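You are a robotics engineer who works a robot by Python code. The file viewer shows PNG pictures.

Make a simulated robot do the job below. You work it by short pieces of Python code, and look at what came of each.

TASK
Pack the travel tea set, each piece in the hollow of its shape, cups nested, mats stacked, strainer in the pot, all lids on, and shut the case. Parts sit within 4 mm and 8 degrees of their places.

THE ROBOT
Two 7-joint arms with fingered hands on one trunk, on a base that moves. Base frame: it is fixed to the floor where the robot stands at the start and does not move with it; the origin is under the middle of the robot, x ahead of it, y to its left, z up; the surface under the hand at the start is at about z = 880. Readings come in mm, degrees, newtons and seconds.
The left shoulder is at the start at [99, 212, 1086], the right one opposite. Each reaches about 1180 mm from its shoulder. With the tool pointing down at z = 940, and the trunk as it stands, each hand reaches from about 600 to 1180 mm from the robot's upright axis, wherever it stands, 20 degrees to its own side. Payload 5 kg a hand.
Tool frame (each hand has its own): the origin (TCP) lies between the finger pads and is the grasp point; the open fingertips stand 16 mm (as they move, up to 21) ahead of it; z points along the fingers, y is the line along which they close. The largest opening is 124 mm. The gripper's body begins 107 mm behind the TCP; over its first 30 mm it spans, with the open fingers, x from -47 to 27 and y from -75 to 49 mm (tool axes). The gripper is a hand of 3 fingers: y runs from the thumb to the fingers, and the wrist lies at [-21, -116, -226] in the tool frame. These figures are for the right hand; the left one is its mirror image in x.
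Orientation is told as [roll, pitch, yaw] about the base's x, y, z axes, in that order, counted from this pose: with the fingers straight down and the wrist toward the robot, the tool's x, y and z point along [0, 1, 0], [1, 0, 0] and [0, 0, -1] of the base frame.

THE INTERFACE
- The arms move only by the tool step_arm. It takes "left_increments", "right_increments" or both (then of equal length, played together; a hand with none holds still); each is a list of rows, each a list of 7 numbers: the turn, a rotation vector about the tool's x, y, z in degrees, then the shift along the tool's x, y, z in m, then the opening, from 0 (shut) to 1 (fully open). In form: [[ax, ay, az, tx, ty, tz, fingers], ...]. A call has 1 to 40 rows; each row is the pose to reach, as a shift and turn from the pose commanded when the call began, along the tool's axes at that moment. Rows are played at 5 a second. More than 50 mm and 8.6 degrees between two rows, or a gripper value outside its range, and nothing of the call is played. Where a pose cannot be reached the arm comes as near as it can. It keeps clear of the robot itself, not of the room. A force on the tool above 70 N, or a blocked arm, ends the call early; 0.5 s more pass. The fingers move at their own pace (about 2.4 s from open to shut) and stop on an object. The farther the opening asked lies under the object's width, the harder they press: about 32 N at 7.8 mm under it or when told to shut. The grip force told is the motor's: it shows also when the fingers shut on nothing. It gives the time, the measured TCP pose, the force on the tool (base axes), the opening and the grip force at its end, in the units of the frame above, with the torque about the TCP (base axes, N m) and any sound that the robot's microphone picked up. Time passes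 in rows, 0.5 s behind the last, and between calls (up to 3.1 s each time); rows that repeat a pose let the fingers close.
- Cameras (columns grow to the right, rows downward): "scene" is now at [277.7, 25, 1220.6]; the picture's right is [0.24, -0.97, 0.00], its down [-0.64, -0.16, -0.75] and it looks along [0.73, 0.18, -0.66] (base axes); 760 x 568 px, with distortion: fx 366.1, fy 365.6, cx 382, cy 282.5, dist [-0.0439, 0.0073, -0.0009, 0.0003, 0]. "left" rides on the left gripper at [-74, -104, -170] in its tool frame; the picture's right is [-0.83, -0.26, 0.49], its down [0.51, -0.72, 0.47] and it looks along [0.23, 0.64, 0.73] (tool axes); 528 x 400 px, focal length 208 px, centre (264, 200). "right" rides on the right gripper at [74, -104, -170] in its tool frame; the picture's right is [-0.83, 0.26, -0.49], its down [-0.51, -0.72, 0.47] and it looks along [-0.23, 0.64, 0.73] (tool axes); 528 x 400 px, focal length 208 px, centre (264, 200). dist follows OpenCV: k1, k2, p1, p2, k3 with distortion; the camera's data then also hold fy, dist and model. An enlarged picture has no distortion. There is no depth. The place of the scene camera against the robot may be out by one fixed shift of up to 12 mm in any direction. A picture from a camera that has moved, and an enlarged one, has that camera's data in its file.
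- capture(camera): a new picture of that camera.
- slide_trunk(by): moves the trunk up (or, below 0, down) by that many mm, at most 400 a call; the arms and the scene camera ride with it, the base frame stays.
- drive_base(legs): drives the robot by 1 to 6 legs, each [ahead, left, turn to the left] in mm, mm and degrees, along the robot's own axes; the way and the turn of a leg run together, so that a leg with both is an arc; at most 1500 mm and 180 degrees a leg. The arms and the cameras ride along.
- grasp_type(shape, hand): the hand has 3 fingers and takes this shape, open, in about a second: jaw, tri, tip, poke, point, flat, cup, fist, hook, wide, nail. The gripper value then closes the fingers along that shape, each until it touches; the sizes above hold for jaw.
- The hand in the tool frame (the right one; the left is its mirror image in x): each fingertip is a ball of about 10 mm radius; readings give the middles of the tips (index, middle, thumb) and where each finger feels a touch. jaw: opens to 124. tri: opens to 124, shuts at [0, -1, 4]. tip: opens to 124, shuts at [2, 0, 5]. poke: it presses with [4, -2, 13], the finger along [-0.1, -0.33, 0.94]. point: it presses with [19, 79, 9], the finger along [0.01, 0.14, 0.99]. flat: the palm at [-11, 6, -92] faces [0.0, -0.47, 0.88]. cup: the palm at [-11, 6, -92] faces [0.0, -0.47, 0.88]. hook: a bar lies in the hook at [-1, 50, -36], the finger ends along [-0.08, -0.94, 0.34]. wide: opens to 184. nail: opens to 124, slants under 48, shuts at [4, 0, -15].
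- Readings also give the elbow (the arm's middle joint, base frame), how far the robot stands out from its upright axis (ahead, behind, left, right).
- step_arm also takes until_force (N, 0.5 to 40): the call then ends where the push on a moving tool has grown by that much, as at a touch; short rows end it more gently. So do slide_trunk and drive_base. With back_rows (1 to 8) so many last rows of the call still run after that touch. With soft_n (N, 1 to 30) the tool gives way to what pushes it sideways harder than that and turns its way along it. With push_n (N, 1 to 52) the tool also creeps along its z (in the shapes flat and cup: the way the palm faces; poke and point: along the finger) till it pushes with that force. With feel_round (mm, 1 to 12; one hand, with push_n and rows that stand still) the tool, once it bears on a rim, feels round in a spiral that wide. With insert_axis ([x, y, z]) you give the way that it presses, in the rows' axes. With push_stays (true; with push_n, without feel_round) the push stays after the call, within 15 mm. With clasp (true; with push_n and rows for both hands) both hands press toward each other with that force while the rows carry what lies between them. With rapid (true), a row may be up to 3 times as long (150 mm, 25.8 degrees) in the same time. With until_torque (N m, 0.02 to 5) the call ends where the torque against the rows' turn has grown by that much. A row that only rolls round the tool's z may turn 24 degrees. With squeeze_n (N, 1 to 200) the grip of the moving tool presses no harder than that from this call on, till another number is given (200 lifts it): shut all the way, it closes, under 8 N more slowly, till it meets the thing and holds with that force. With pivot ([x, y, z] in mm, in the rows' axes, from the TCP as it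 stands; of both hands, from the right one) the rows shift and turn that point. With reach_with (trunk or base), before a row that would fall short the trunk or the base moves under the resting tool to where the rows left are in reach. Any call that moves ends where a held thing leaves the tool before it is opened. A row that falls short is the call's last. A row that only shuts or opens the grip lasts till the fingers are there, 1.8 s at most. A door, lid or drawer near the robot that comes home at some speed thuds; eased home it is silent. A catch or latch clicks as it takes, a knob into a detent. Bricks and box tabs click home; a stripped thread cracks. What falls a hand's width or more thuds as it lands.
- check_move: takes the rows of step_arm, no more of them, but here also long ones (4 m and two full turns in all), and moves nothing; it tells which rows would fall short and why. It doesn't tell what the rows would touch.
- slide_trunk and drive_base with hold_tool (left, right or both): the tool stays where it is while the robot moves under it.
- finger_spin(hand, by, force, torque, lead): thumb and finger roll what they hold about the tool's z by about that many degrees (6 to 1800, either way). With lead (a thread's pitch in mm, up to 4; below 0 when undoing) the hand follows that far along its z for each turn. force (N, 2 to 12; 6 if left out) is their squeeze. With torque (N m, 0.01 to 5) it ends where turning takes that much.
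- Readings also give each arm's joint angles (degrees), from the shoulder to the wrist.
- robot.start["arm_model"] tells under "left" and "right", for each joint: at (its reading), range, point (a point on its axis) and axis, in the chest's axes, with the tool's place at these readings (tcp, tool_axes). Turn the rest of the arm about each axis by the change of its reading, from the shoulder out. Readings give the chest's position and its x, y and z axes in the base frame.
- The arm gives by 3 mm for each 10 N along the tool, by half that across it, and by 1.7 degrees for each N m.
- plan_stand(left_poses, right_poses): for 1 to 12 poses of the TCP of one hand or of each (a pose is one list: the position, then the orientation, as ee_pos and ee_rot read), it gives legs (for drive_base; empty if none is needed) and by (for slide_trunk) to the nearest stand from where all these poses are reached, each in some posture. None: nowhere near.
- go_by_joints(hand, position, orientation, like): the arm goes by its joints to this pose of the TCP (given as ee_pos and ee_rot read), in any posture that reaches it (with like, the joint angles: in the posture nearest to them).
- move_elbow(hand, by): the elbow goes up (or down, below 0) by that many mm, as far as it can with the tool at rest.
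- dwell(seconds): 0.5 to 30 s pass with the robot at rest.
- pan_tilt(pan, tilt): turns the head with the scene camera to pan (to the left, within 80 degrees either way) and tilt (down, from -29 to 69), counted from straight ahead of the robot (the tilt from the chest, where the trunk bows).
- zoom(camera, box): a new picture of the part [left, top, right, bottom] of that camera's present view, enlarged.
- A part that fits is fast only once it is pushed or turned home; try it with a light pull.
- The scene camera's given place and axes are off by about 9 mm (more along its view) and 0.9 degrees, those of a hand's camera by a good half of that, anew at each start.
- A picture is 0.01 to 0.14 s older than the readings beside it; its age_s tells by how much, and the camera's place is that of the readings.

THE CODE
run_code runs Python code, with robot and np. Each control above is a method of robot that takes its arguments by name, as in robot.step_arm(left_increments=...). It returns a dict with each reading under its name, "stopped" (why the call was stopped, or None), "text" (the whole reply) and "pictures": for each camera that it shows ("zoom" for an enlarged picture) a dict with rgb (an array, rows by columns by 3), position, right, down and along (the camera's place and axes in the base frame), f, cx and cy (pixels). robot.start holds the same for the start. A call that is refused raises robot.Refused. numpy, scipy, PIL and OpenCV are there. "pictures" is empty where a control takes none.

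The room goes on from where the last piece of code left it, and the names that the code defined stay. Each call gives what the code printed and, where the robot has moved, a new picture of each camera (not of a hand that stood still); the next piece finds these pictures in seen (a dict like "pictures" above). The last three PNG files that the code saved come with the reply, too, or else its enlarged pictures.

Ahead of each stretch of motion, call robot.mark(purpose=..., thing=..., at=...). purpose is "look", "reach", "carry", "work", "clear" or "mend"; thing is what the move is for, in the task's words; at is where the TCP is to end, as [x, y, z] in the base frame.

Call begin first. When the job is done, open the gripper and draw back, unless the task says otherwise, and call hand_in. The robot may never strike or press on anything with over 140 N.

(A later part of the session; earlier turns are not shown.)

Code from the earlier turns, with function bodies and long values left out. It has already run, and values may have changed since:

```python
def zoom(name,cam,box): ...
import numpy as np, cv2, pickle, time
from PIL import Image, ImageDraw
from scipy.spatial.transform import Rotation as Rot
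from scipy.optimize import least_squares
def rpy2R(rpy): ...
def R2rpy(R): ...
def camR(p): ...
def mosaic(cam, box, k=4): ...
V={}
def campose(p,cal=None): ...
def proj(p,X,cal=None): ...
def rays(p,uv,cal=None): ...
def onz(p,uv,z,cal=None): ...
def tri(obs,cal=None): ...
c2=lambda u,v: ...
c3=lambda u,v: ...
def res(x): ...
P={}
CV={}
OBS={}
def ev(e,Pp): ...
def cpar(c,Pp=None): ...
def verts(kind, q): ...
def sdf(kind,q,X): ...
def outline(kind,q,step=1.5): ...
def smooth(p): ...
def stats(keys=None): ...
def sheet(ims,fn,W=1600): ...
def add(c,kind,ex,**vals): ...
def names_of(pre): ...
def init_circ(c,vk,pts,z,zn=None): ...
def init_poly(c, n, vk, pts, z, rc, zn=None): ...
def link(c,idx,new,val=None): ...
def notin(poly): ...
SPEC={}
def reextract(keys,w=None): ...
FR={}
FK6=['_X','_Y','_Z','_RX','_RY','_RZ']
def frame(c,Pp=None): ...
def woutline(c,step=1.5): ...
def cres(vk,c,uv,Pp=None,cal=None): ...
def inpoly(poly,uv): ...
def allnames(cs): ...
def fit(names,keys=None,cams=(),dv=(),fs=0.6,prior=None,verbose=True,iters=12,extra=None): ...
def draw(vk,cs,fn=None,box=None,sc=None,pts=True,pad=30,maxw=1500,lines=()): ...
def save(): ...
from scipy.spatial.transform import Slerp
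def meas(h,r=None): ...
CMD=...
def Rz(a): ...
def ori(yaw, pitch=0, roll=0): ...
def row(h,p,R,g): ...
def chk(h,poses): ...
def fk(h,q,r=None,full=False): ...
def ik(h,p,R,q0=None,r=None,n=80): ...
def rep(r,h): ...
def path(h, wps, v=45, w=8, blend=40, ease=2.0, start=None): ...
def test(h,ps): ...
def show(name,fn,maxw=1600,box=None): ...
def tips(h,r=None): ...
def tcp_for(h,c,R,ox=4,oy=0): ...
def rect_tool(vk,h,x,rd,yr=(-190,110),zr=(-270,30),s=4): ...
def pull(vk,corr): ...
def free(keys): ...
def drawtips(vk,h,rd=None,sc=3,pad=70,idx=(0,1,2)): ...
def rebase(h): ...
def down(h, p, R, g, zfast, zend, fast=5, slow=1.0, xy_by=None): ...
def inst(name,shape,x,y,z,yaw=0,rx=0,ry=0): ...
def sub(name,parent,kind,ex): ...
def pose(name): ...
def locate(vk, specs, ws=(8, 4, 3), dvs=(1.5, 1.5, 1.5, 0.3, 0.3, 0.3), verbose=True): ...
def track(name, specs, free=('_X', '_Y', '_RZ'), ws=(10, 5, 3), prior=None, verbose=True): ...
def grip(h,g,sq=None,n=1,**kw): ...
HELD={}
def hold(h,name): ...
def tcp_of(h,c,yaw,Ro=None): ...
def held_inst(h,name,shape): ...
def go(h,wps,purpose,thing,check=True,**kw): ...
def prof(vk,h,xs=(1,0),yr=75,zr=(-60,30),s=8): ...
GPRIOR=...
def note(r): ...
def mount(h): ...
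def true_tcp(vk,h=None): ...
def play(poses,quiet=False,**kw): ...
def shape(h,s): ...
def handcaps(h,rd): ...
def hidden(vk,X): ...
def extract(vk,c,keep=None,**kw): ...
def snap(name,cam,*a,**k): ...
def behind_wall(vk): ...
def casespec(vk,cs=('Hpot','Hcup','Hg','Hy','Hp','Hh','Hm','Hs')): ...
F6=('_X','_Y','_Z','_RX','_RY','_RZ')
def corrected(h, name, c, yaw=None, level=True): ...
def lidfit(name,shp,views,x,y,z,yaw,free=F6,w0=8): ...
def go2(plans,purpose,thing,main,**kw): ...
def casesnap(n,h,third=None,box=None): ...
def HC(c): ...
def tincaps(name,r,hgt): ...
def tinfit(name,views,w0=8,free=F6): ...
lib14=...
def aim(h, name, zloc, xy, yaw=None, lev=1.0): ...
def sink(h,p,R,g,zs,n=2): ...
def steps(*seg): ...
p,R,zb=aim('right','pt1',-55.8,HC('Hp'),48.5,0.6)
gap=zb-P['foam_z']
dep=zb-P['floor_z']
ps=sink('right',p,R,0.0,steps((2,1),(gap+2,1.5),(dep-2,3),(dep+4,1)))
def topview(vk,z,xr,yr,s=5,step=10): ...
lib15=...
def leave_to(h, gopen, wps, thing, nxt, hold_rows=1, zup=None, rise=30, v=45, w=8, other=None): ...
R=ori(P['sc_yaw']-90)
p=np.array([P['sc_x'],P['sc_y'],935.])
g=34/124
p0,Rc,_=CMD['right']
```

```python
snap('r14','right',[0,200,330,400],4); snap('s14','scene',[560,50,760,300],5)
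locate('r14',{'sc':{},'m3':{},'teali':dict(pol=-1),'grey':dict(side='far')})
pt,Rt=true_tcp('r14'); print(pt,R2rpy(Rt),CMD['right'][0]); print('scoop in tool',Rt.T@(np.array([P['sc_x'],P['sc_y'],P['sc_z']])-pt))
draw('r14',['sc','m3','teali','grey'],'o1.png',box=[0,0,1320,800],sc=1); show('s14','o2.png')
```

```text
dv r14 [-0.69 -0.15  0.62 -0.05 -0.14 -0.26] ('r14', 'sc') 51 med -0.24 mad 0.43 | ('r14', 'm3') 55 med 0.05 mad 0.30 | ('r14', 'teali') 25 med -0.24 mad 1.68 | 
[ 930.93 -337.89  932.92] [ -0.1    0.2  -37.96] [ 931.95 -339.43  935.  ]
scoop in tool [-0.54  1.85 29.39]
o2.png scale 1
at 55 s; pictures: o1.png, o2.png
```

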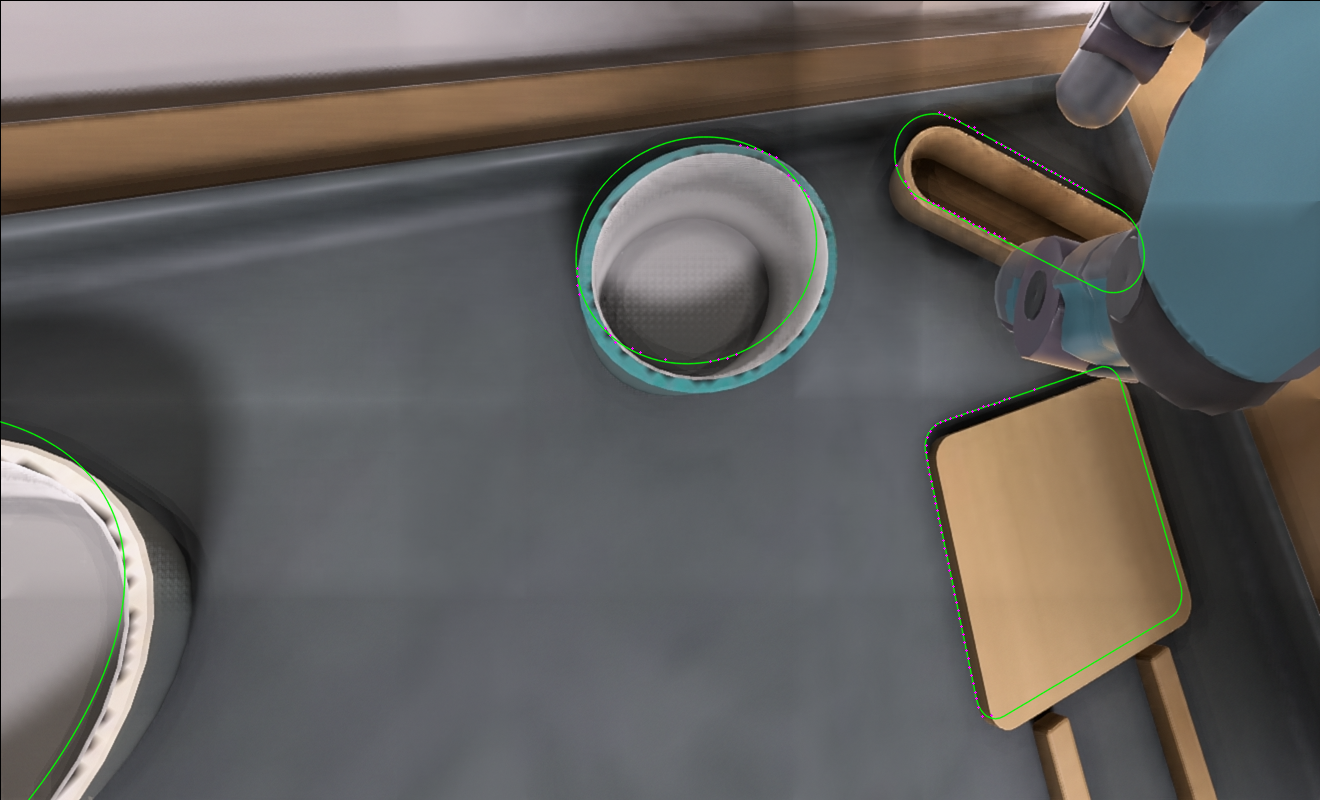

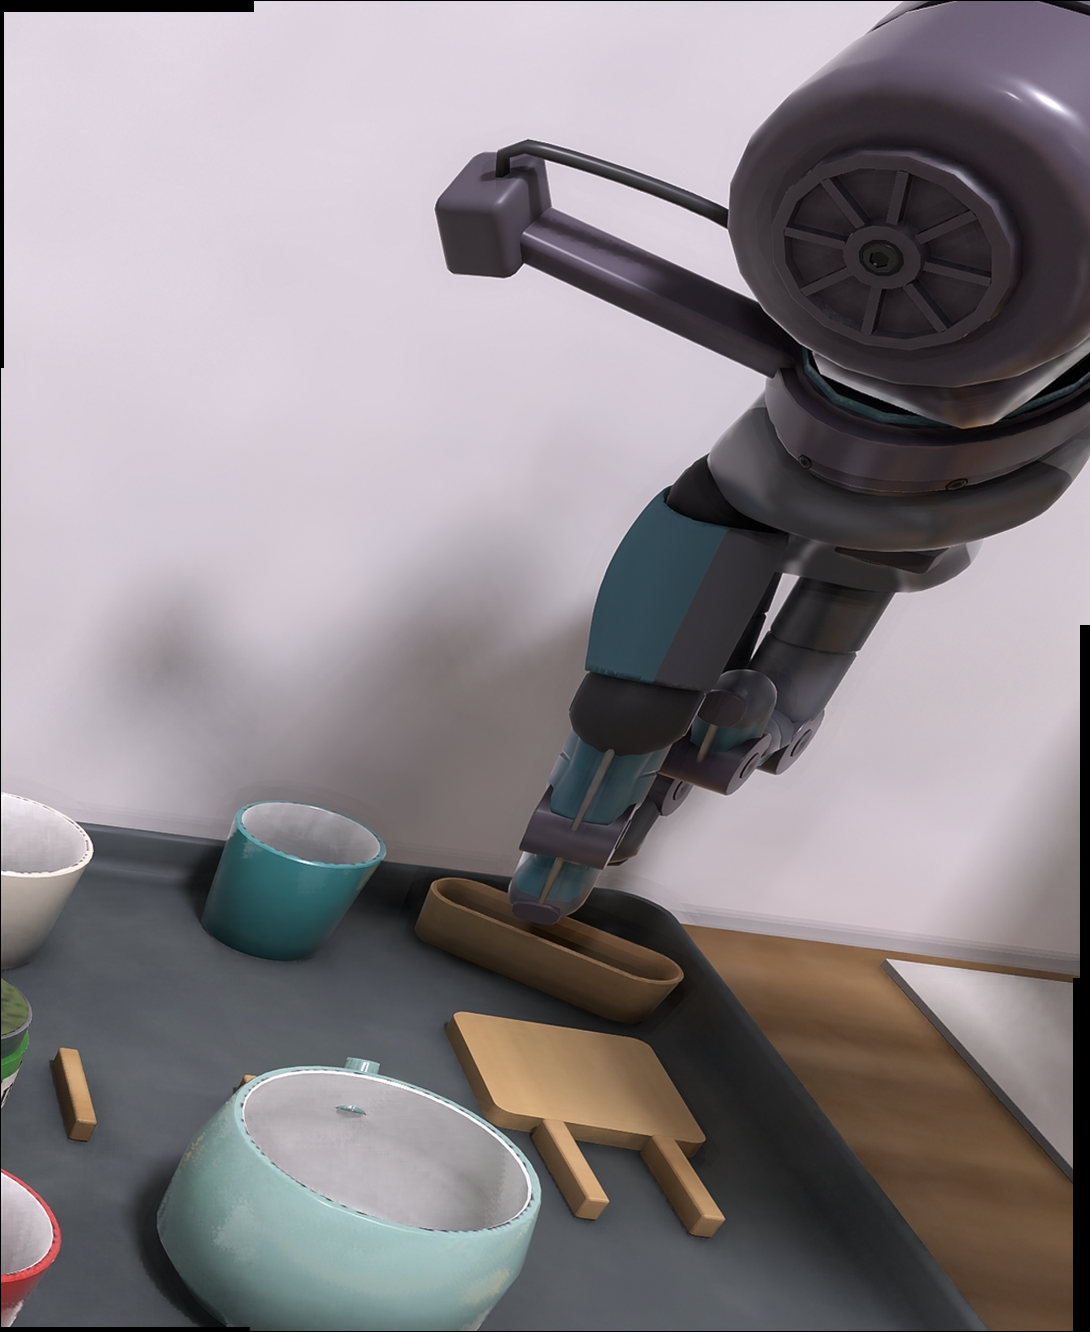

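```python
lib16 = r'''
def coarse(vk,cs,rng=36,st=2):
    p=V[vk]; im=smooth(p)
    if 'gr' not in p or p['gr'][0].shape[:2]!=im.shape[:2]:
        b=cv2.GaussianBlur(im,(0,0),1.5); p['gr']=(cv2.Sobel(b,cv2.CV_32F,1,0)/8,cv2.Sobel(b,cv2.CV_32F,0,1)/8)
    gx,gy=p['gr']; H,W=gx.shape[:2]; U=[];Nn=[];XX=[]; R,t=campose(p)
    for c in cs:
        X,N,up=woutline(c,3); m=~hidden(vk,X)&(((X-t)@R[:,2])>20); X,N=X[m],N[m]
        if not len(X): continue
        uv=proj(p,X); tt=proj(p,X+0.1*np.cross(up,N))-uv; tt/=np.linalg.norm(tt,axis=1)[:,None]
        m=(uv[:,0]>rng+2)&(uv[:,1]>rng+2)&(uv[:,0]<W-rng-2)&(uv[:,1]<H-rng-2)
        U.append(uv[m]); Nn.append(np.c_[tt[:,1],-tt[:,0]][m]); XX.append(X[m])
    U=np.concatenate(U); Nn=np.concatenate(Nn); XX=np.concatenate(XX); ui=np.floor(U).astype(int); best=(-1,0,0)
    for dx in range(-rng,rng+1,st):
        for dy in range(-rng,rng+1,st):
            a=gx[ui[:,1]+dy,ui[:,0]+dx]*Nn[:,:1]+gy[ui[:,1]+dy,ui[:,0]+dx]*Nn[:,1:]
            s=np.minimum(np.linalg.norm(a,axis=1),14).mean()
            if s>best[0]: best=(s,dx,dy)
    return XX,U+best[1:],best
_loc0=locate if '_loc0' not in globals() else _loc0
def locate(vk,specs,rng=0,dvs=(2.5,2.5,2.5,.15,.15,.15),**kw):
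    if rng:
        V[vk]['dv']=np.zeros(6); X,U,b=coarse(vk,[c for c in specs if c!='Cin'],rng)
        def f(d):
            V[vk]['dv']=d; return np.r_[(proj(V[vk],X[::5])-U[::5]).ravel()/10,d/np.array(dvs)]
        V[vk]['dv']=least_squares(f,np.zeros(6)).x
    _loc0(vk,specs,dvs=dvs,**kw)
def findobj(name,vk,rng=60):
    X,U,b=coarse(vk,[name],rng); d=(onz(V[vk],U,P[name+'_Z'])-X).mean(0); P[name+'_X']+=d[0]; P[name+'_Y']+=d[1]; return d[:2]
def tidy(keep=8):
    ks=[k for k in V if 'sm' in V[k]]
    for k in ks[:-keep]: V[k].pop('sm',None); V[k].pop('gr',None)
'''
open('lib16.py','w').write(lib16); exec(lib16)
locate('r14',{'sc':{},'m3':{},'teali':dict(pol=-1)},rng=30)
for k in list(OBS):
    if k[1] in('hl4','hl4b','hl5','hl5b','hl6','hl6b','pt1','pt1b') or k==('r14','grey'): OBS.pop(k)
DVV=sorted({k[0] for k in OBS}-{'s0'})
for v in DVV:
    if v[0]=='s': V[v]['dvs']=np.array([.4,.4,.4,.05,.05,.05])
GPRIOR['mat_z']=(891.8,0.8)
fit(free(OBS),cams=('scene','left','right'),dv=DVV,prior=GPRIOR,verbose=2)
pt,Rt=true_tcp('r14'); print(pt,R2rpy(Rt),CMD['right'][0]); print('scoop in tool',Rt.T@(np.array([P['sc_x'],P['sc_y'],P['sc_z']])-pt),P['sc_x'],P['sc_y'],P['mat_z'])
draw('r14',['sc','m3','teali','grey'],'o1.png',box=[0,0,1320,800],sc=1);
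```

```text
dv r14 [-2.89 -2.71 -0.68  0.12 -0.02  0.07] ('r14', 'sc') 72 med -0.20 mad 0.24 | ('r14', 'm3') 129 med 0.01 mad 0.05 | ('r14', 'teali') 89 med -0.03 mad 0.09 | 
scene [  8.34 -10.47  -1.68  -0.02   0.84  -0.56] [0.97 0.77 1.03 0.01 0.06 0.05]
left [ 0.67 -0.59 -0.13 -0.21 -0.32  0.24] [1.38 1.2  1.3  0.08 0.07 0.08]
right [-2.28 -1.14  5.4  -0.31  0.31  0.7 ] [0.72 0.75 0.81 0.05 0.05 0.06]
dv l0 [ 0.19 -0.47  0.15  0.   -0.01  0.04]
dv l13 [-0.09  0.38 -0.17 -0.02 -0.01 -0.03]
dv r0 [ 0.85  1.25 -0.87  0.05  0.08 -0.01]
dv r1 [-0.27 -0.27  0.59  0.09 -0.03  0.03]
dv r10 [ 0.72  0.19  0.63 -0.03  0.02  0.02]
dv r11 [-0.45 -1.36  0.75 -0.05 -0.03 -0.01]
dv r12 [-0.64 -0.22 -1.33  0.01 -0.01 -0.03]
dv r13 [-0.17  0.79 -0.36  0.01  0.01 -0.  ]
dv r14 [-0.43 -0.94  0.16  0.04 -0.01  0.04]
dv r2 [ 0.22  0.75  0.57  0.01 -0.01 -0.01]
dv r4 [ 0.57 -0.24  0.09 -0.06 -0.    0.02]
dv r6 [-0.77 -0.12  0.63 -0.1   0.   -0.  ]
dv s10 [-0.02  0.04 -0.05  0.01  0.01  0.01]
dv s11 [-0.02  0.01  0.07  0.    0.01 -0.01]
dv s12 [-0.01 -0.02  0.07  0.01  0.01 -0.01]
dv s13 [ 0.1   0.12  0.02  0.02 -0.01  0.01]
dv s2 [ 0.01  0.06 -0.01 -0.02 -0.   -0.01]
dv s4 [-0.06  0.   -0.05  0.01 -0.01  0.01]
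[ 931.58 -338.14  933.99] [  0.01  -0.02 -38.2 ] [ 931.95 -339.43  935.  ]
scoop in tool [-2.42 -0.28 30.35] 929.8766071274932 -339.86947108149826 891.9570302207518
at 55 s; pictures: o1.png
```

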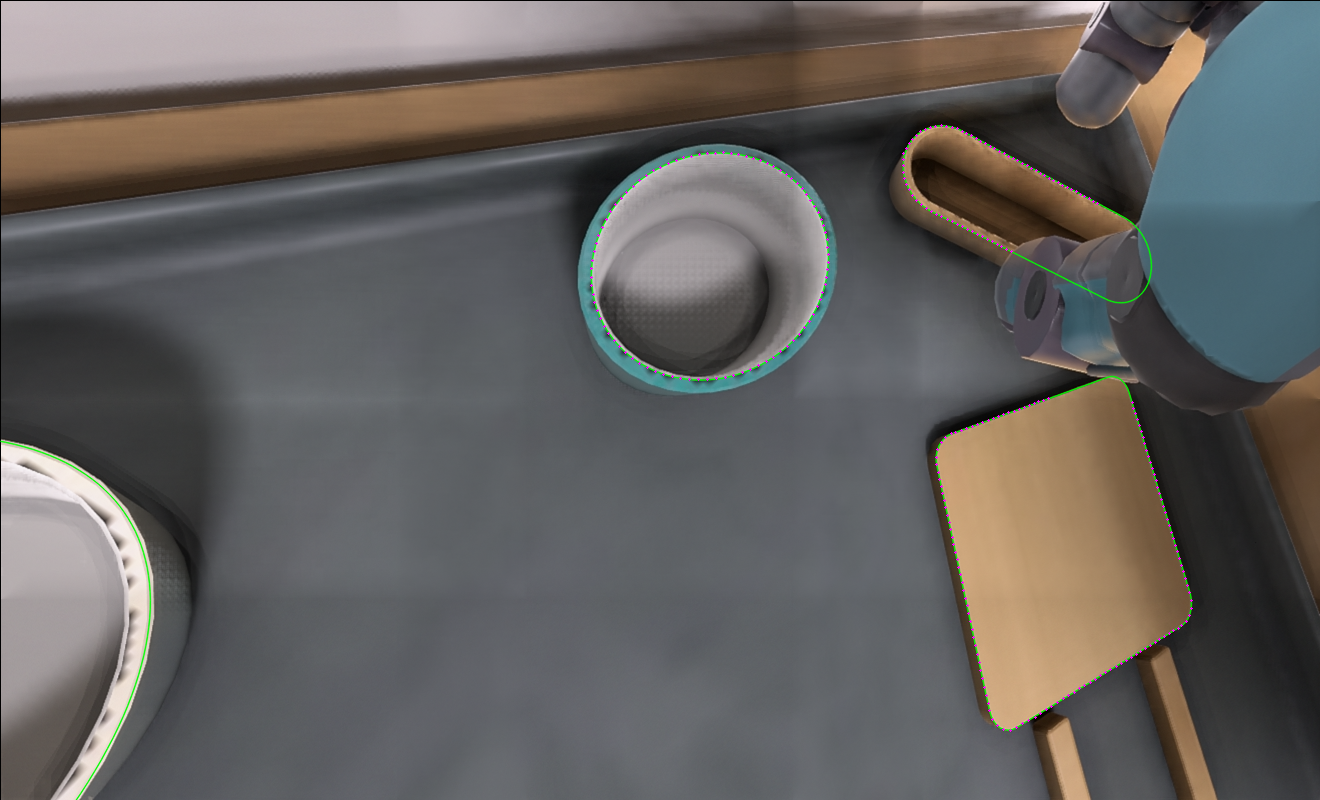

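```python
lib17 = r'''
def approach(h,vk,c,ct,R=None):
    # commanded pose that brings the world point c to the tool point ct, with the true orientation R
    pt,Rt=true_tcp(vk); pc,Rc,g=CMD[h]; R=Rt if R is None else R
    return pc+(np.array(c,float)-R@np.array(ct,float)-pt),(R@Rt.T)@Rc
def descend(h,p,R,g,thing,extra=0,slow=0,force=3,purpose='reach',fast=5):
    d=CMD[h][0][2]-p[2]; top=np.r_[p[:2],CMD[h][0][2]]
    zs=steps((min(3,d),3),(d-slow-1.5,fast),(d-slow,1.5),(d+extra,0.8))
    robot.mark(purpose=purpose,thing=thing,at=[float(a) for a in p])
    return play({h:sink(h,top,R,g,zs)},until_force=force)
'''
open('lib17.py','w').write(lib17); exec(lib17)
p,R=approach('right','r14',[P['sc_x'],P['sc_y'],P['sc_z']],[0.8,-0.3,1.8],ori(P['sc_yaw']-90))
r=descend('right',p,R,34/124,'scoop')
```

```text
t=57.1 stop=None | right pos [ 928.8 -340.8  905.8] rot [  0.   -0.1 -38.2] F [-0.5 -0.4 -0.4] T [-0.03 -0.02  0.01] w 35.2 gf 0.0
    right_fingertips: [[1.4, 27.1, 5.5], [-13.4, -4.7, -57.0], [0.2, -28.2, 3.9]]
    right joints allow a turn about the tool's z of: [100.0, -150.0]
    off cmd [-1.18  1.18 -0.65] [-0.06 -0.1   0.13]
at 57 s; pictures: scene, right
```

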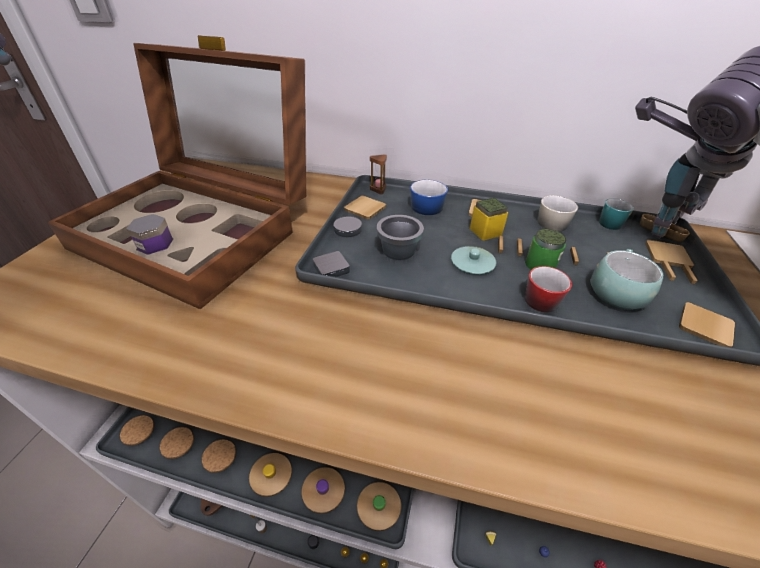

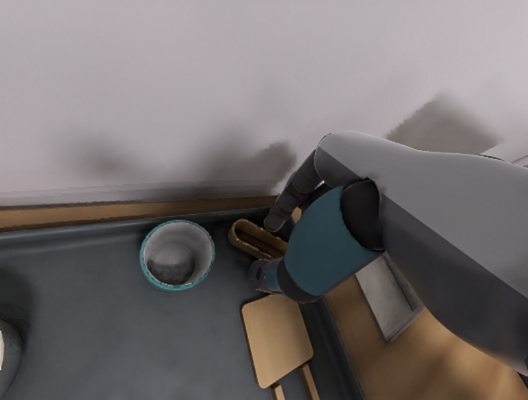

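```python
r=grip('right',0.0,6)
inst('sc1','sc',P['sc_x'],P['sc_y'],P['sc_z'],P['sc_yaw']); hold('right','sc1'); print(HELD['right'][1])
tt=r.get('right_touch'); print(tt)
if 15<r['right_gripper_width']<26:
    p,R=tcp_of('right',[*HC('Hs'),951],P['C_yaw']+180); p0,Rc,_=CMD['right']
    r=go('right',[(np.r_[p0[:2],1000],Rc,0,45),(np.r_[p[:2],1000],R,0,35),(p,R,0)],'carry','scoop',v=42,ease=3)
```

```text
t=58.6 stop=None | right pos [ 928.8 -340.8  905.9] rot [  0.   -0.1 -38.2] F [ 0.6  0.1 -0.4] T [ 0.03  0.02 -0.03] w 16.8 gf 5.7
    left_mean force: [0.07, 0.02, -0.2]
    right_mean force: [0.34, -0.12, 0.1]
    right_fingertips: [[1.1, 17.6, 5.1], [-12.0, -4.4, -63.9], [-0.4, -19.9, 2.5]]
    right_touch: [[2.0, 10.9, 5.4], -, [-0.8, -11.5, 2.9]]
    right joints allow a turn about the tool's z of: [100.0, -150.0]
    off cmd [-1.18  1.18 -0.55] [-0.06 -0.1   0.13]
[1.4  0.27 2.26]
[[2.0, 10.9, 5.4], None, [-0.8, -11.5, 2.9]]
24 rows: every row is in reach
t=63.9 stop=None | right pos [622.4 350.9 953.2] rot [ 0.3 -0.2 78.7] F [-0.8  0.1 -0.3] T [ 0.02 -0.01  0.02] w 17.0 gf 5.9
    right_fingertips: [[1.1, 17.6, 5.1], [-11.3, -3.5, -70.3], [-0.4, -19.9, 2.5]]
    right_touch: [[2.0, 11.5, 4.1], -, [0.4, -11.5, 3.2]]
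    right joints allow a turn about the tool's z of: [140.0, -110.0]
    off cmd [-0.17  1.13 -0.06] [0.16 0.27 0.24]
at 64 s; pictures: scene, right
```

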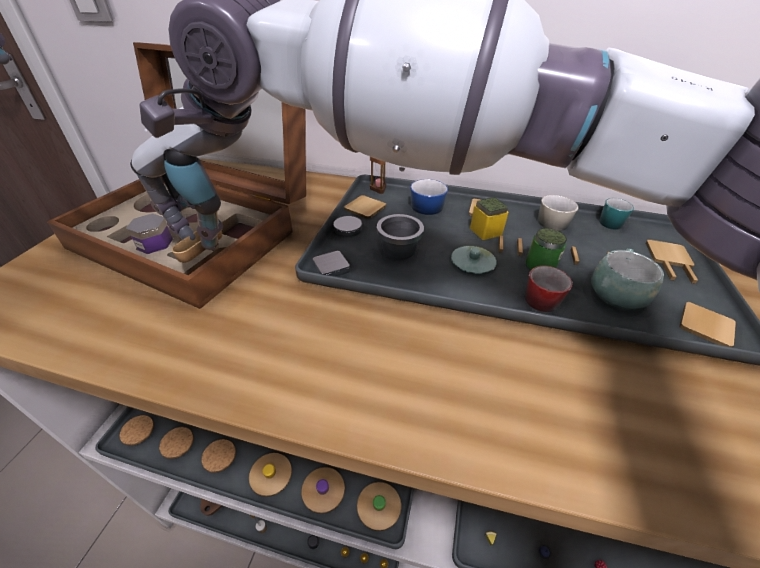

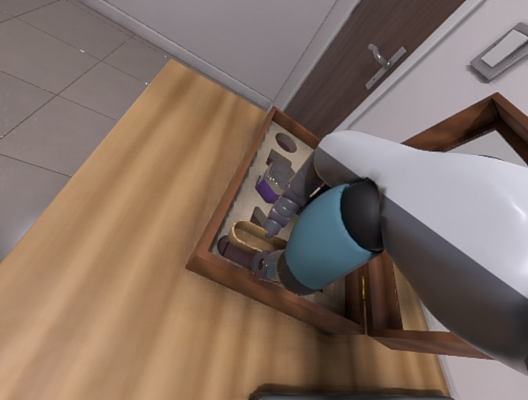

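```python
casesnap(15,'right',third=[280,110,500,280],box=[180,95,390,345])
VS=('r15','s15','l15'); INCASE=[(np.r_[HC('Hp'),936],np.r_[HC('Hp'),912],28)]
held_inst('right','sc2','sc'); sub('sc2b','sc2','rect',[0,0,-17.7,'sc_hx-sc_t','sc_hy-sc_t',0,'sc_hy-sc_t-0.01'])
def caseloc(vs,heldcaps,cs=('Hpot','Hcup','Hg','Hy','Hh','Hm','Hs'),verbose=False):
    for v in vs:
        c0=V[v]['caps']; V[v]['caps']=c0+heldcaps+INCASE
        locate(v,casespec(v,cs),rng=0 if v[0]=='s' else 16,ws=(6,4,3),verbose=False,dvs=(.6,.6,.6,.1,.1,.1) if v[0]=='s' else (2.5,2.5,2.5,.15,.15,.15)); V[v]['caps']=c0
        e=np.concatenate([cres(v,c,OBS[(v,c)]) for c in list(cs)+['Cin'] if (v,c) in OBS]); print(v,V[v]['dv'],len(e),'mad %.2f'%np.median(np.abs(e)))
Rs,ts=frame('sc2'); caseloc(VS,[(ts+Rs@[-28,0,-8],ts+Rs@[28,0,-8],16)])
track('sc2',{(v,'sc2'):dict(thr=2) for v in VS},free=('_X','_Y','_Z','_RZ'),ws=(8,4))
track('sc2',{**{(v,'sc2'):dict(thr=2) for v in VS},**{(v,'sc2b'):dict(side='near',thr=2) for v in VS}},free=F6,ws=(4,3,2))
print(HC('Hs'),P['C_yaw']+180,true_tcp('r15')[0])
sheet([draw(v,['sc2','sc2b','Hs'],maxw=700) for v in VS],'o1.png',W=2300)
```

```text
r15 [-0.86 -0.66  0.1   0.07  0.06 -0.09] 631 mad 0.14
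s15 [ 0.2   0.2  -0.33  0.01  0.01  0.01] 807 mad 0.20
l15 [ 0.01 -0.03 -0.26 -0.06 -0.04 -0.01] 1325 mad 0.17
sc2 [621.77 351.14 952.31   0.16   0.27 170.55] sd {'_X': 0.07, '_Y': 0.12, '_Z': 0.05, '_RZ': 0.34} ('r15', 'sc2') 53 med -0.48 mad 0.66 | ('s15', 'sc2') 52 med -0.10 mad 0.18 | ('l15', 'sc2') 53 med -0.34 mad 0.46 | 
sc2 [621.68 351.4  952.17   0.11   0.61 171.16] sd {'_X': 0.06, '_Y': 0.07, '_Z': 0.07, '_RX': 0.19, '_RY': 0.19, '_RZ': 0.21} ('r15', 'sc2') 52 med -0.36 mad 0.57 | ('s15', 'sc2') 47 med -0.06 mad 0.17 | ('l15', 'sc2') 48 med -0.35 mad 0.43 | ('r15', 'sc2b') 19 med 1.36 mad 1.36 | ('s15', 'sc2b') 32 med -0.45 mad 0.49 | ('l15', 'sc2b') 17 med 0.40 mad 0.40 | 
[621.25 350.32] 168.2772131576397 [622.03 351.36 953.47]
at 64 s; pictures: none, as the robot has not moved
```

View /workdir/runs/start0/o1.png

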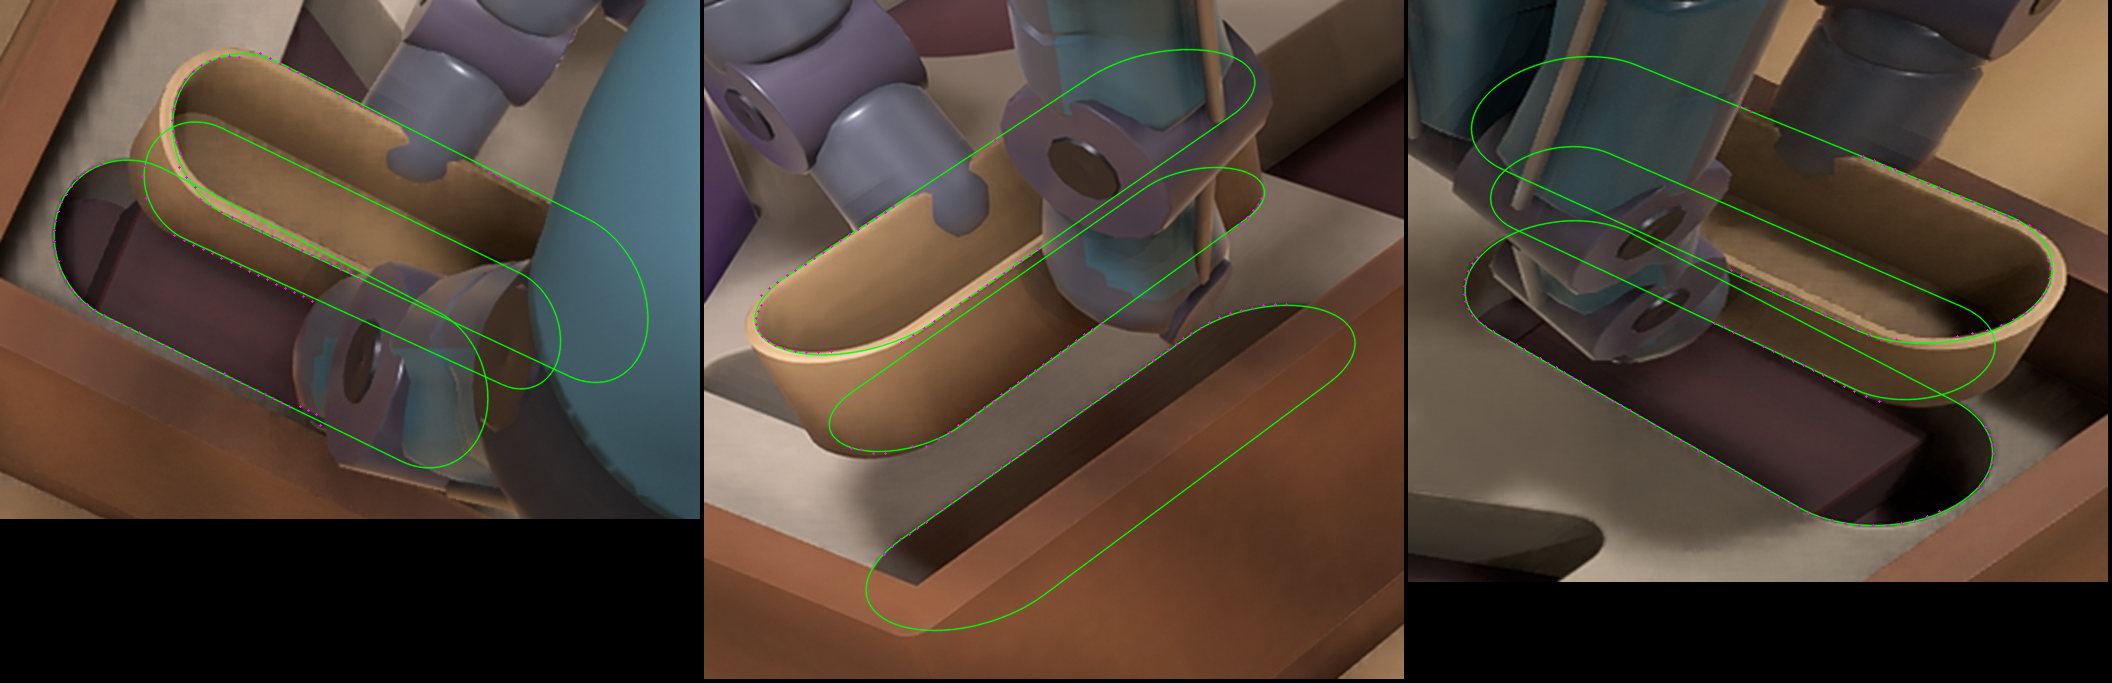

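```python
for k in [k for k in OBS if k[1].startswith('sc2')]: OBS.pop(k)
P['sc_w']=1.5; sub('sc2i','sc2','rect',[0,0,0,'sc_hx-sc_w','sc_hy-sc_w',0,'sc_hy-sc_w-0.01'])
P['sc2_X']-=1.4; P['sc2_Y']+=0.2
sp={**{(v,'sc2'):dict(thr=2,pol=-1) for v in VS},**{(v,'sc2i'):dict(thr=2,pol=1) for v in VS},**{(v,'sc2b'):dict(side='near',thr=2) for v in VS}}
track('sc2',sp,free=F6,ws=(4,3,2,2))
sheet([draw(v,['sc2','sc2b','sc2i'],maxw=700) for v in VS],'o1.png',W=2300)
_=robot.zoom(camera='scene',box=[150,200,250,275])
```

```text
sc2 [619.84 351.61 952.25   0.15   0.53 170.85] sd {'_X': 0.05, '_Y': 0.06, '_Z': 0.05, '_RX': 0.16, '_RY': 0.14, '_RZ': 0.15} ('r15', 'sc2') 48 med -0.26 mad 0.38 | ('s15', 'sc2') 45 med 0.07 mad 0.20 | ('l15', 'sc2') 55 med -0.18 mad 0.33 | ('r15', 'sc2i') 54 med -1.14 mad 1.14 | ('s15', 'sc2i') 41 med -0.35 mad 0.65 | ('l15', 'sc2i') 43 med -0.33 mad 0.60 | ('r15', 'sc2b') 23 med 1.52 mad 1.52 | ('s15', 'sc2b') 34 med -0.31 mad 0.32 | ('l15', 'sc2b') 24 med 0.47 mad 0.47 |
at 64 s; pictures: none, as the robot has not moved
```

View /workdir/runs/start0/o1.png

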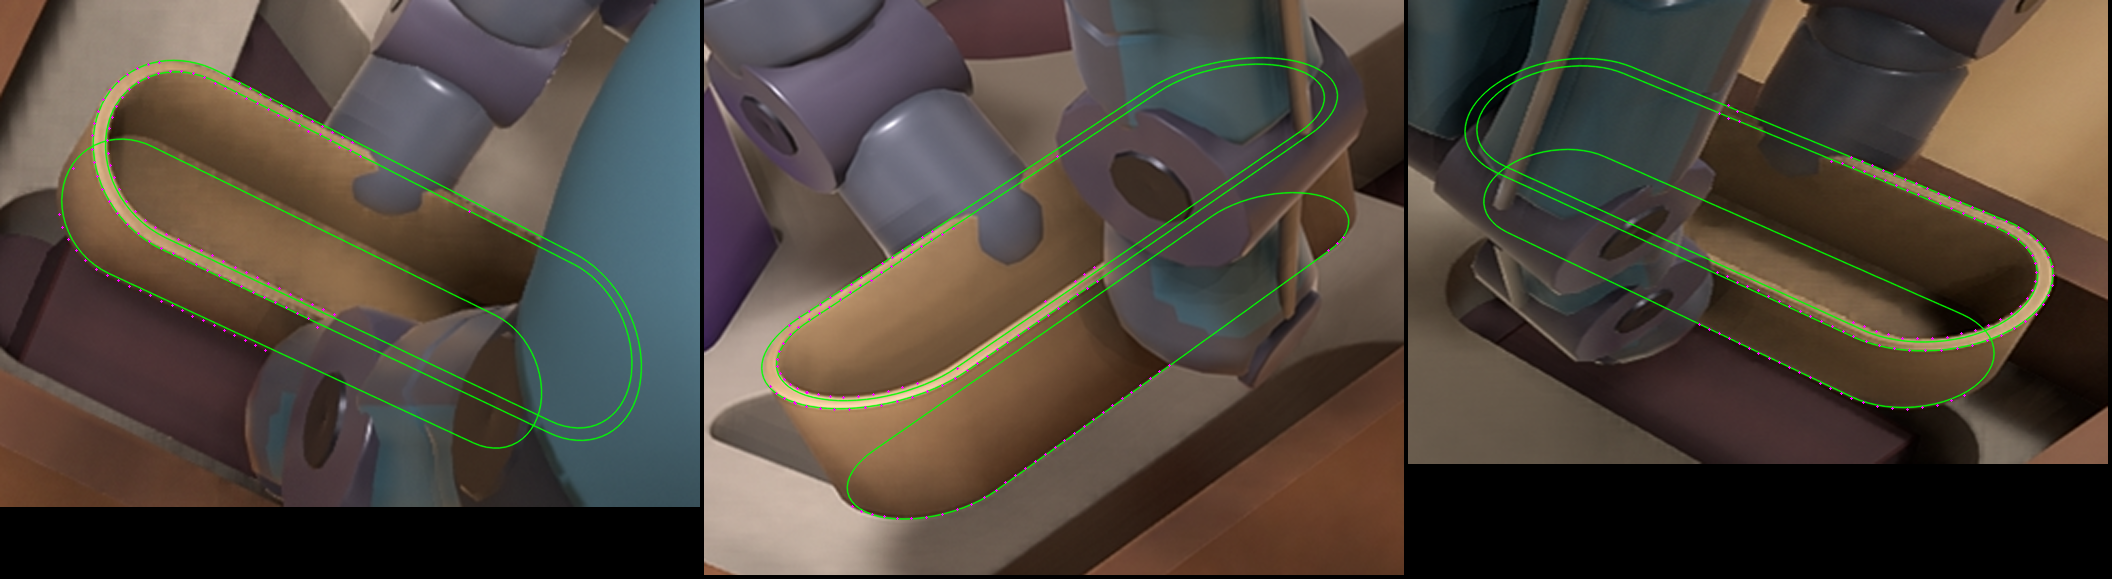

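```python
p,R,zb=aim('right','sc2',-9,HC('Hs'),P['C_yaw']+180,1.0)
ps=sink('right',p,R,0.0,[1.5,3.5,5.5,6.5],n=3)
robot.mark(purpose='carry',thing='scoop',at=list(p-[0,0,6.5])); r=play({'right':ps},until_force=2.5)
casesnap(16,'right',third=[380,130,500,230],box=[180,95,390,345]); VS=('r16','s16','l16')
def clone(new,old,dz=0,dxy=(0,0)):
    for c in [c for c in list(CV) if FR.get(c)==old]:
        CV[new+c[len(old):]]=CV[c]; FR[new+c[len(old):]]=new
    for s in FK6: P[new+s]=P[old+s]
    P[new+'_Z']+=dz; P[new+'_X']+=dxy[0]; P[new+'_Y']+=dxy[1]
clone('sc3','sc2',-6.5); P['sc3_X'],P['sc3_Y']=HC('Hs'); P['sc3_RZ']=168.3; P['sc3_RY']=0
Rs,ts=frame('sc3'); caseloc(VS,[(ts+Rs@[-28,0,-8],ts+Rs@[28,0,-8],16)])
sp={**{(v,'sc3'):dict(thr=2,pol=-1) for v in VS},**{(v,'sc3i'):dict(thr=2,pol=1) for v in VS},**{(v,'sc3b'):dict(side='near',thr=2) for v in VS}}
track('sc3',sp,free=F6,ws=(8,4,3,2)); print(HC('Hs'))
sheet([draw(v,['sc3','sc3b','sc3i'],maxw=600,pad=60) for v in VS],'o1.png',W=2300)
```

```text
t=65.0 stop=None | right pos [622.9 351.3 947.3] rot [-0.6 -0.3 76.1] F [0.4 0.6 0.1] T [0.02 0.   0.01] w 17.0 gf 5.8
    right_fingertips: [[1.1, 17.6, 5.1], [-11.3, -3.5, -70.3], [-0.4, -19.9, 2.5]]
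    right_touch: [[2.0, 11.3, 4.7], -, [0.2, -10.9, 3.1]]
    right joints allow a turn about the tool's z of: [140.0, -120.0]
    off cmd [-0.98  2.94  0.51] [ 0.23 -0.11  0.21]
r16 [-1.39 -0.44  0.04 -0.02 -0.03  0.03] 600 mad 0.13
s16 [ 0.1   0.18 -0.28  0.01  0.01  0.01] 788 mad 0.16
l16 [ 0.3  -0.22 -0.36 -0.07 -0.07 -0.01] 355 mad 0.15
sc3 [621.4  350.56 945.88   0.    -0.4  168.42] sd {'_X': 0.05, '_Y': 0.06, '_Z': 0.05, '_RX': 0.17, '_RY': 0.14, '_RZ': 0.14} ('r16', 'sc3') 49 med -0.21 mad 0.40 | ('s16', 'sc3') 46 med 0.06 mad 0.11 | ('l16', 'sc3') 54 med 0.02 mad 0.31 | ('r16', 'sc3i') 53 med -1.01 mad 1.01 | ('s16', 'sc3i') 38 med -0.39 mad 0.86 | ('l16', 'sc3i') 42 med -0.37 mad 0.55 | ('r16', 'sc3b') 23 med 1.33 mad 1.34 | ('s16', 'sc3b') 36 med -0.56 mad 0.58 | ('l16', 'sc3b') 25 med 0.62 mad 0.62 | 
[621.25 350.32]
at 65 s; pictures: scene, right, o1.png
```

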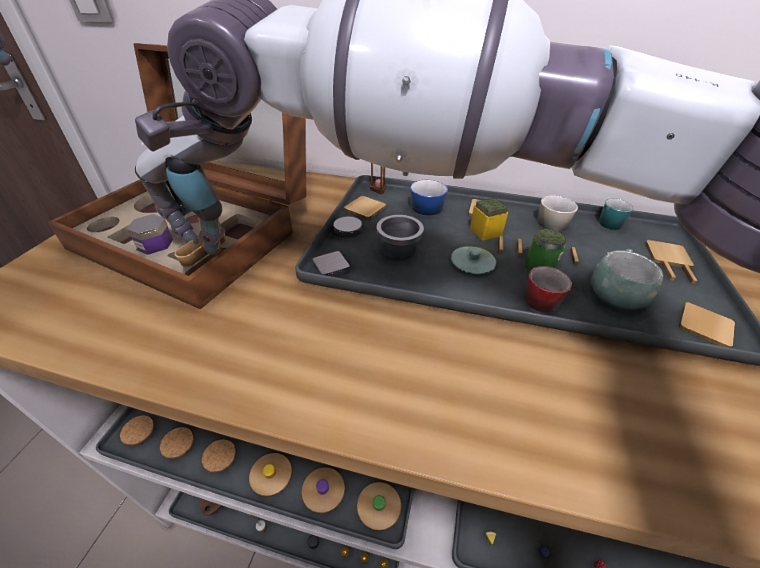

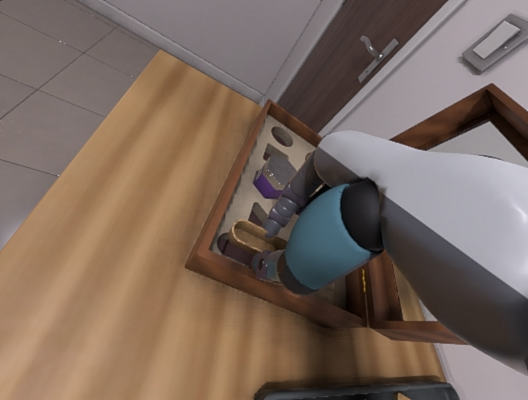

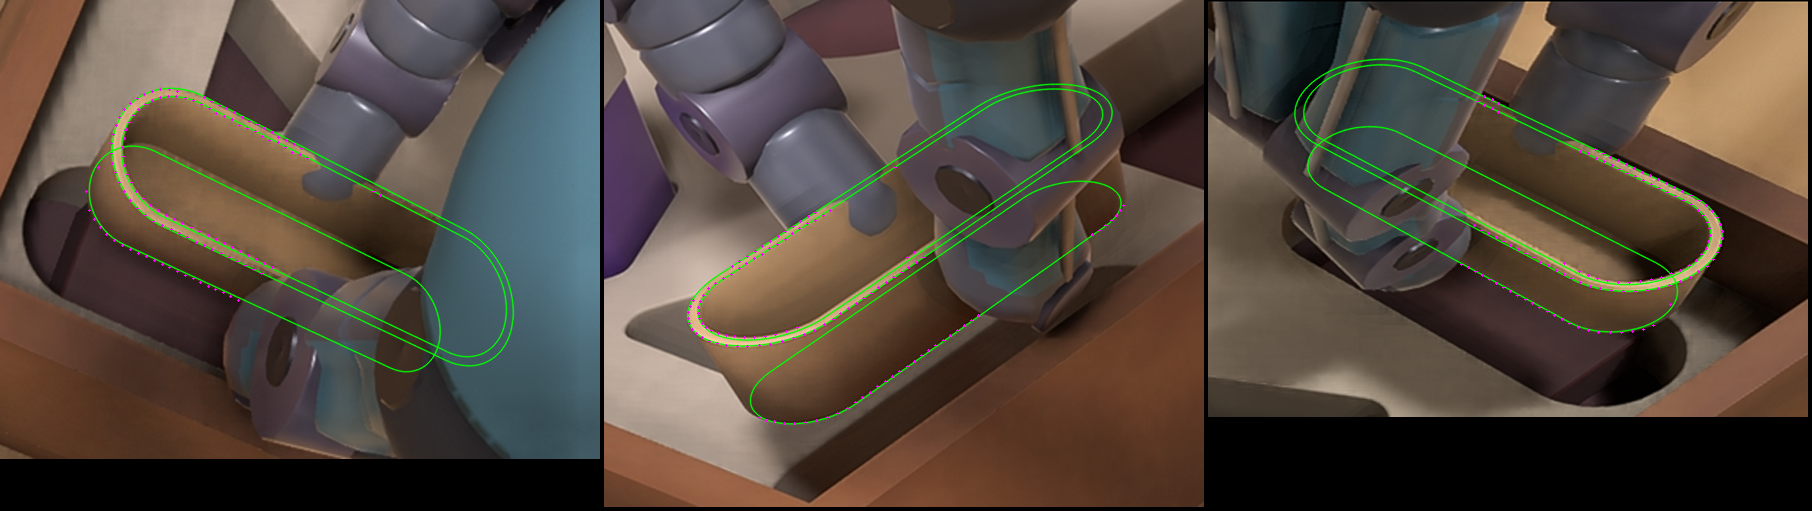

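```python
robot.mark(purpose='clear',thing='scoop',at=list(CMD['right'][0]))
r=grip('right',29/124)
casesnap(17,'right',third=[380,130,500,230],box=[180,95,390,345]); VS=('r17','s17','l17')
clone('sc4','sc3'); P['sc4_Z']=915.2; P['sc4_RY']=0
Rs,ts=frame('sc4'); caseloc(VS,[(ts+Rs@[-28,0,-8],ts+Rs@[28,0,-8],16)])
sp={**{(v,'sc4'):dict(thr=2,pol=-1,keep=behind_wall(v)) for v in VS},**{(v,'sc4i'):dict(thr=2,pol=1,keep=behind_wall(v)) for v in VS}}
track('sc4',sp,free=F6,ws=(8,4,3,2)); print(HC('Hs'))
sheet([draw(v,['sc4','Hs'],maxw=600,pad=60) for v in VS],'o1.png',W=2300)
```

```text
t=66.4 stop=None | right pos [623.1 351.4 947.5] rot [-0.6 -0.3 76.1] F [-0.5 -0.8 -0.3] T [-0.04 -0.02 -0.01] w 26.2 gf 0.0
    left_mean force: [-0.3, -0.02, 0.02]
    right_mean force: [0.04, 0.0, -0.23]
    right_fingertips: [[1.2, 24.0, 6.0], [-12.5, -4.4, -62.2], [-0.1, -24.9, 4.0]]
    right joints allow a turn about the tool's z of: [140.0, -120.0]
    off cmd [-0.78  3.04  0.71] [ 0.23 -0.11  0.21]
r17 [-1.1  -0.56 -0.22 -0.05 -0.08  0.05] 582 mad 0.12
s17 [ 0.02  0.11 -0.21  0.01  0.01  0.01] 828 mad 0.16
l17 [ 0.11 -0.11 -0.32 -0.09 -0.04 -0.01] 319 mad 0.12
sc4 [622.01 349.23 917.45   0.72   0.07 169.5 ] sd {'_X': 0.05, '_Y': 0.06, '_Z': 0.05, '_RX': 0.27, '_RY': 0.1, '_RZ': 0.16} ('r17', 'sc4') 41 med -0.22 mad 0.25 | ('s17', 'sc4') 13 med 0.09 mad 0.31 | ('l17', 'sc4') 73 med -0.04 mad 0.26 | ('r17', 'sc4i') 70 med -0.89 mad 0.89 | ('s17', 'sc4i') 45 med 0.06 mad 0.21 | ('l17', 'sc4i') 70 med -0.87 mad 0.87 | 
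[621.25 350.32]
at 66 s; pictures: scene, right, o1.png
```

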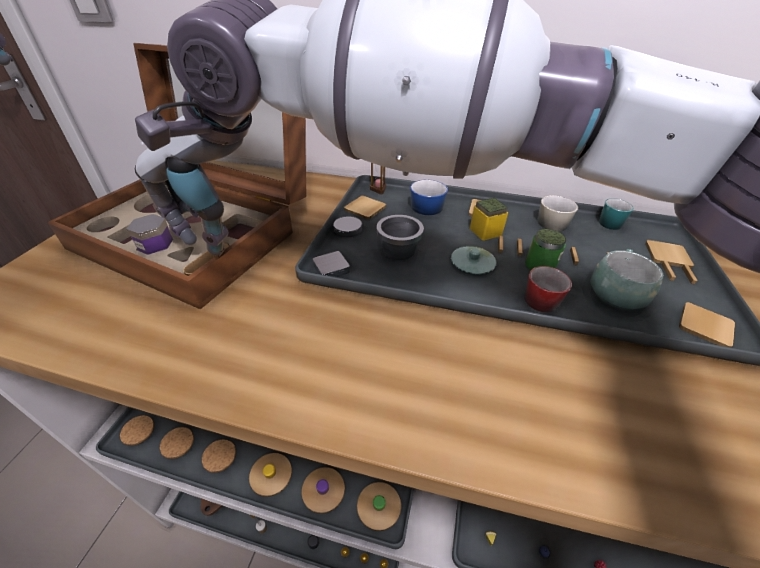

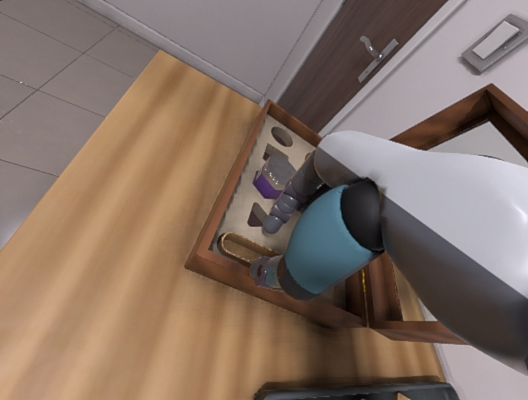

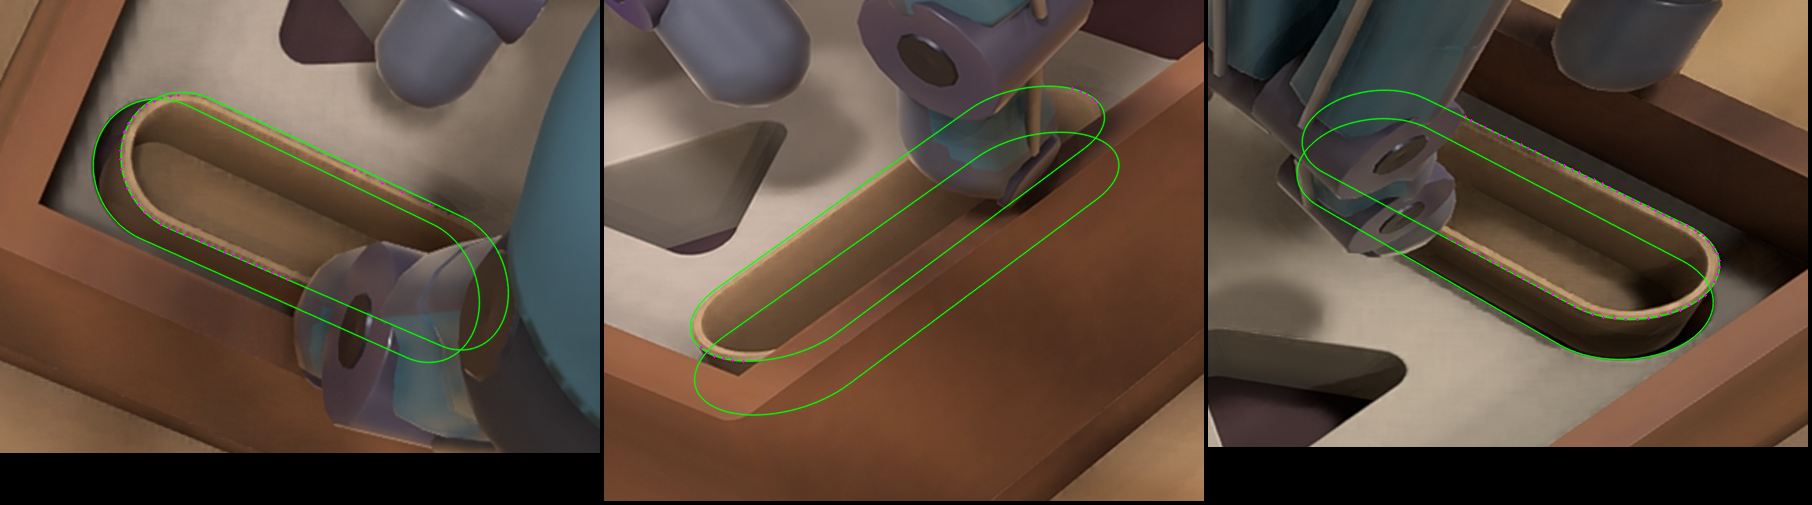

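```python
add('blk','rect',['Hs_x','Hs_y','blk_z','blk_hx','blk_hy','Hs_yaw',0.3],blk_z=899.,blk_hx=27.3,blk_hy=11.3)
ks={}
for v in ('r13','l0','l13','r15'):
    ks[(v,'blk')]=dict(thr=1,keep=(lambda v:(lambda uv,X,N: sdf('rect',cpar('Hs'),onz(V[v],uv,P['foam_z'])[:,:2])<-1))(v))
SPEC.update(ks)
for w in (5,3): reextract(ks,w); fit(['blk_z','blk_hx','blk_hy'],ks,verbose=w==3)
for k in ks: OBS.pop(k,None)
print('scoop bottom',P['sc4_Z']-17.7)
Image.fromarray(topview('r1',891.8,(775,895),(-365,-290),6)).save('o1.png')
INCASE.append((np.r_[HC('Hs')+[27,-5.5],910],np.r_[HC('Hs')-[27,-5.5],910],15))
R=ori(P['m3_yaw']-90); p=np.array([P['m3_x'],P['m3_y'],930.]); g=66/124; p0,Rc,_=CMD['right']
r=go('right',[(np.r_[p0[:2],1000],Rc,g,35),(np.r_[p[:2],1000],R,g,45),(p,R,g)],'reach','first mat',v=46,ease=3)
```

```text
blk_z=899.83(0.12)  blk_hx=26.82(0.05)  blk_hy=11.43(0.06)
scoop bottom 899.7534066477238
21 rows: every row is in reach
t=71.0 stop=None | right pos [ 856.9 -329.4  929.1] rot [-0.3  0.  -1.9] F [-0.1 -0.4 -0.2] T [0.   0.   0.05] w 65.4 gf 0.1
    right_fingertips: [[-0.1, 42.0, 4.5], [-13.4, -3.9, -56.8], [-0.7, -44.7, 3.1]]
    right joints allow a turn about the tool's z of: [150.0, -180.0]
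    off cmd [ 0.47 -0.46 -0.9 ] [-0.3   0.01  0.35]
at 71 s; pictures: scene, right, o1.png
```

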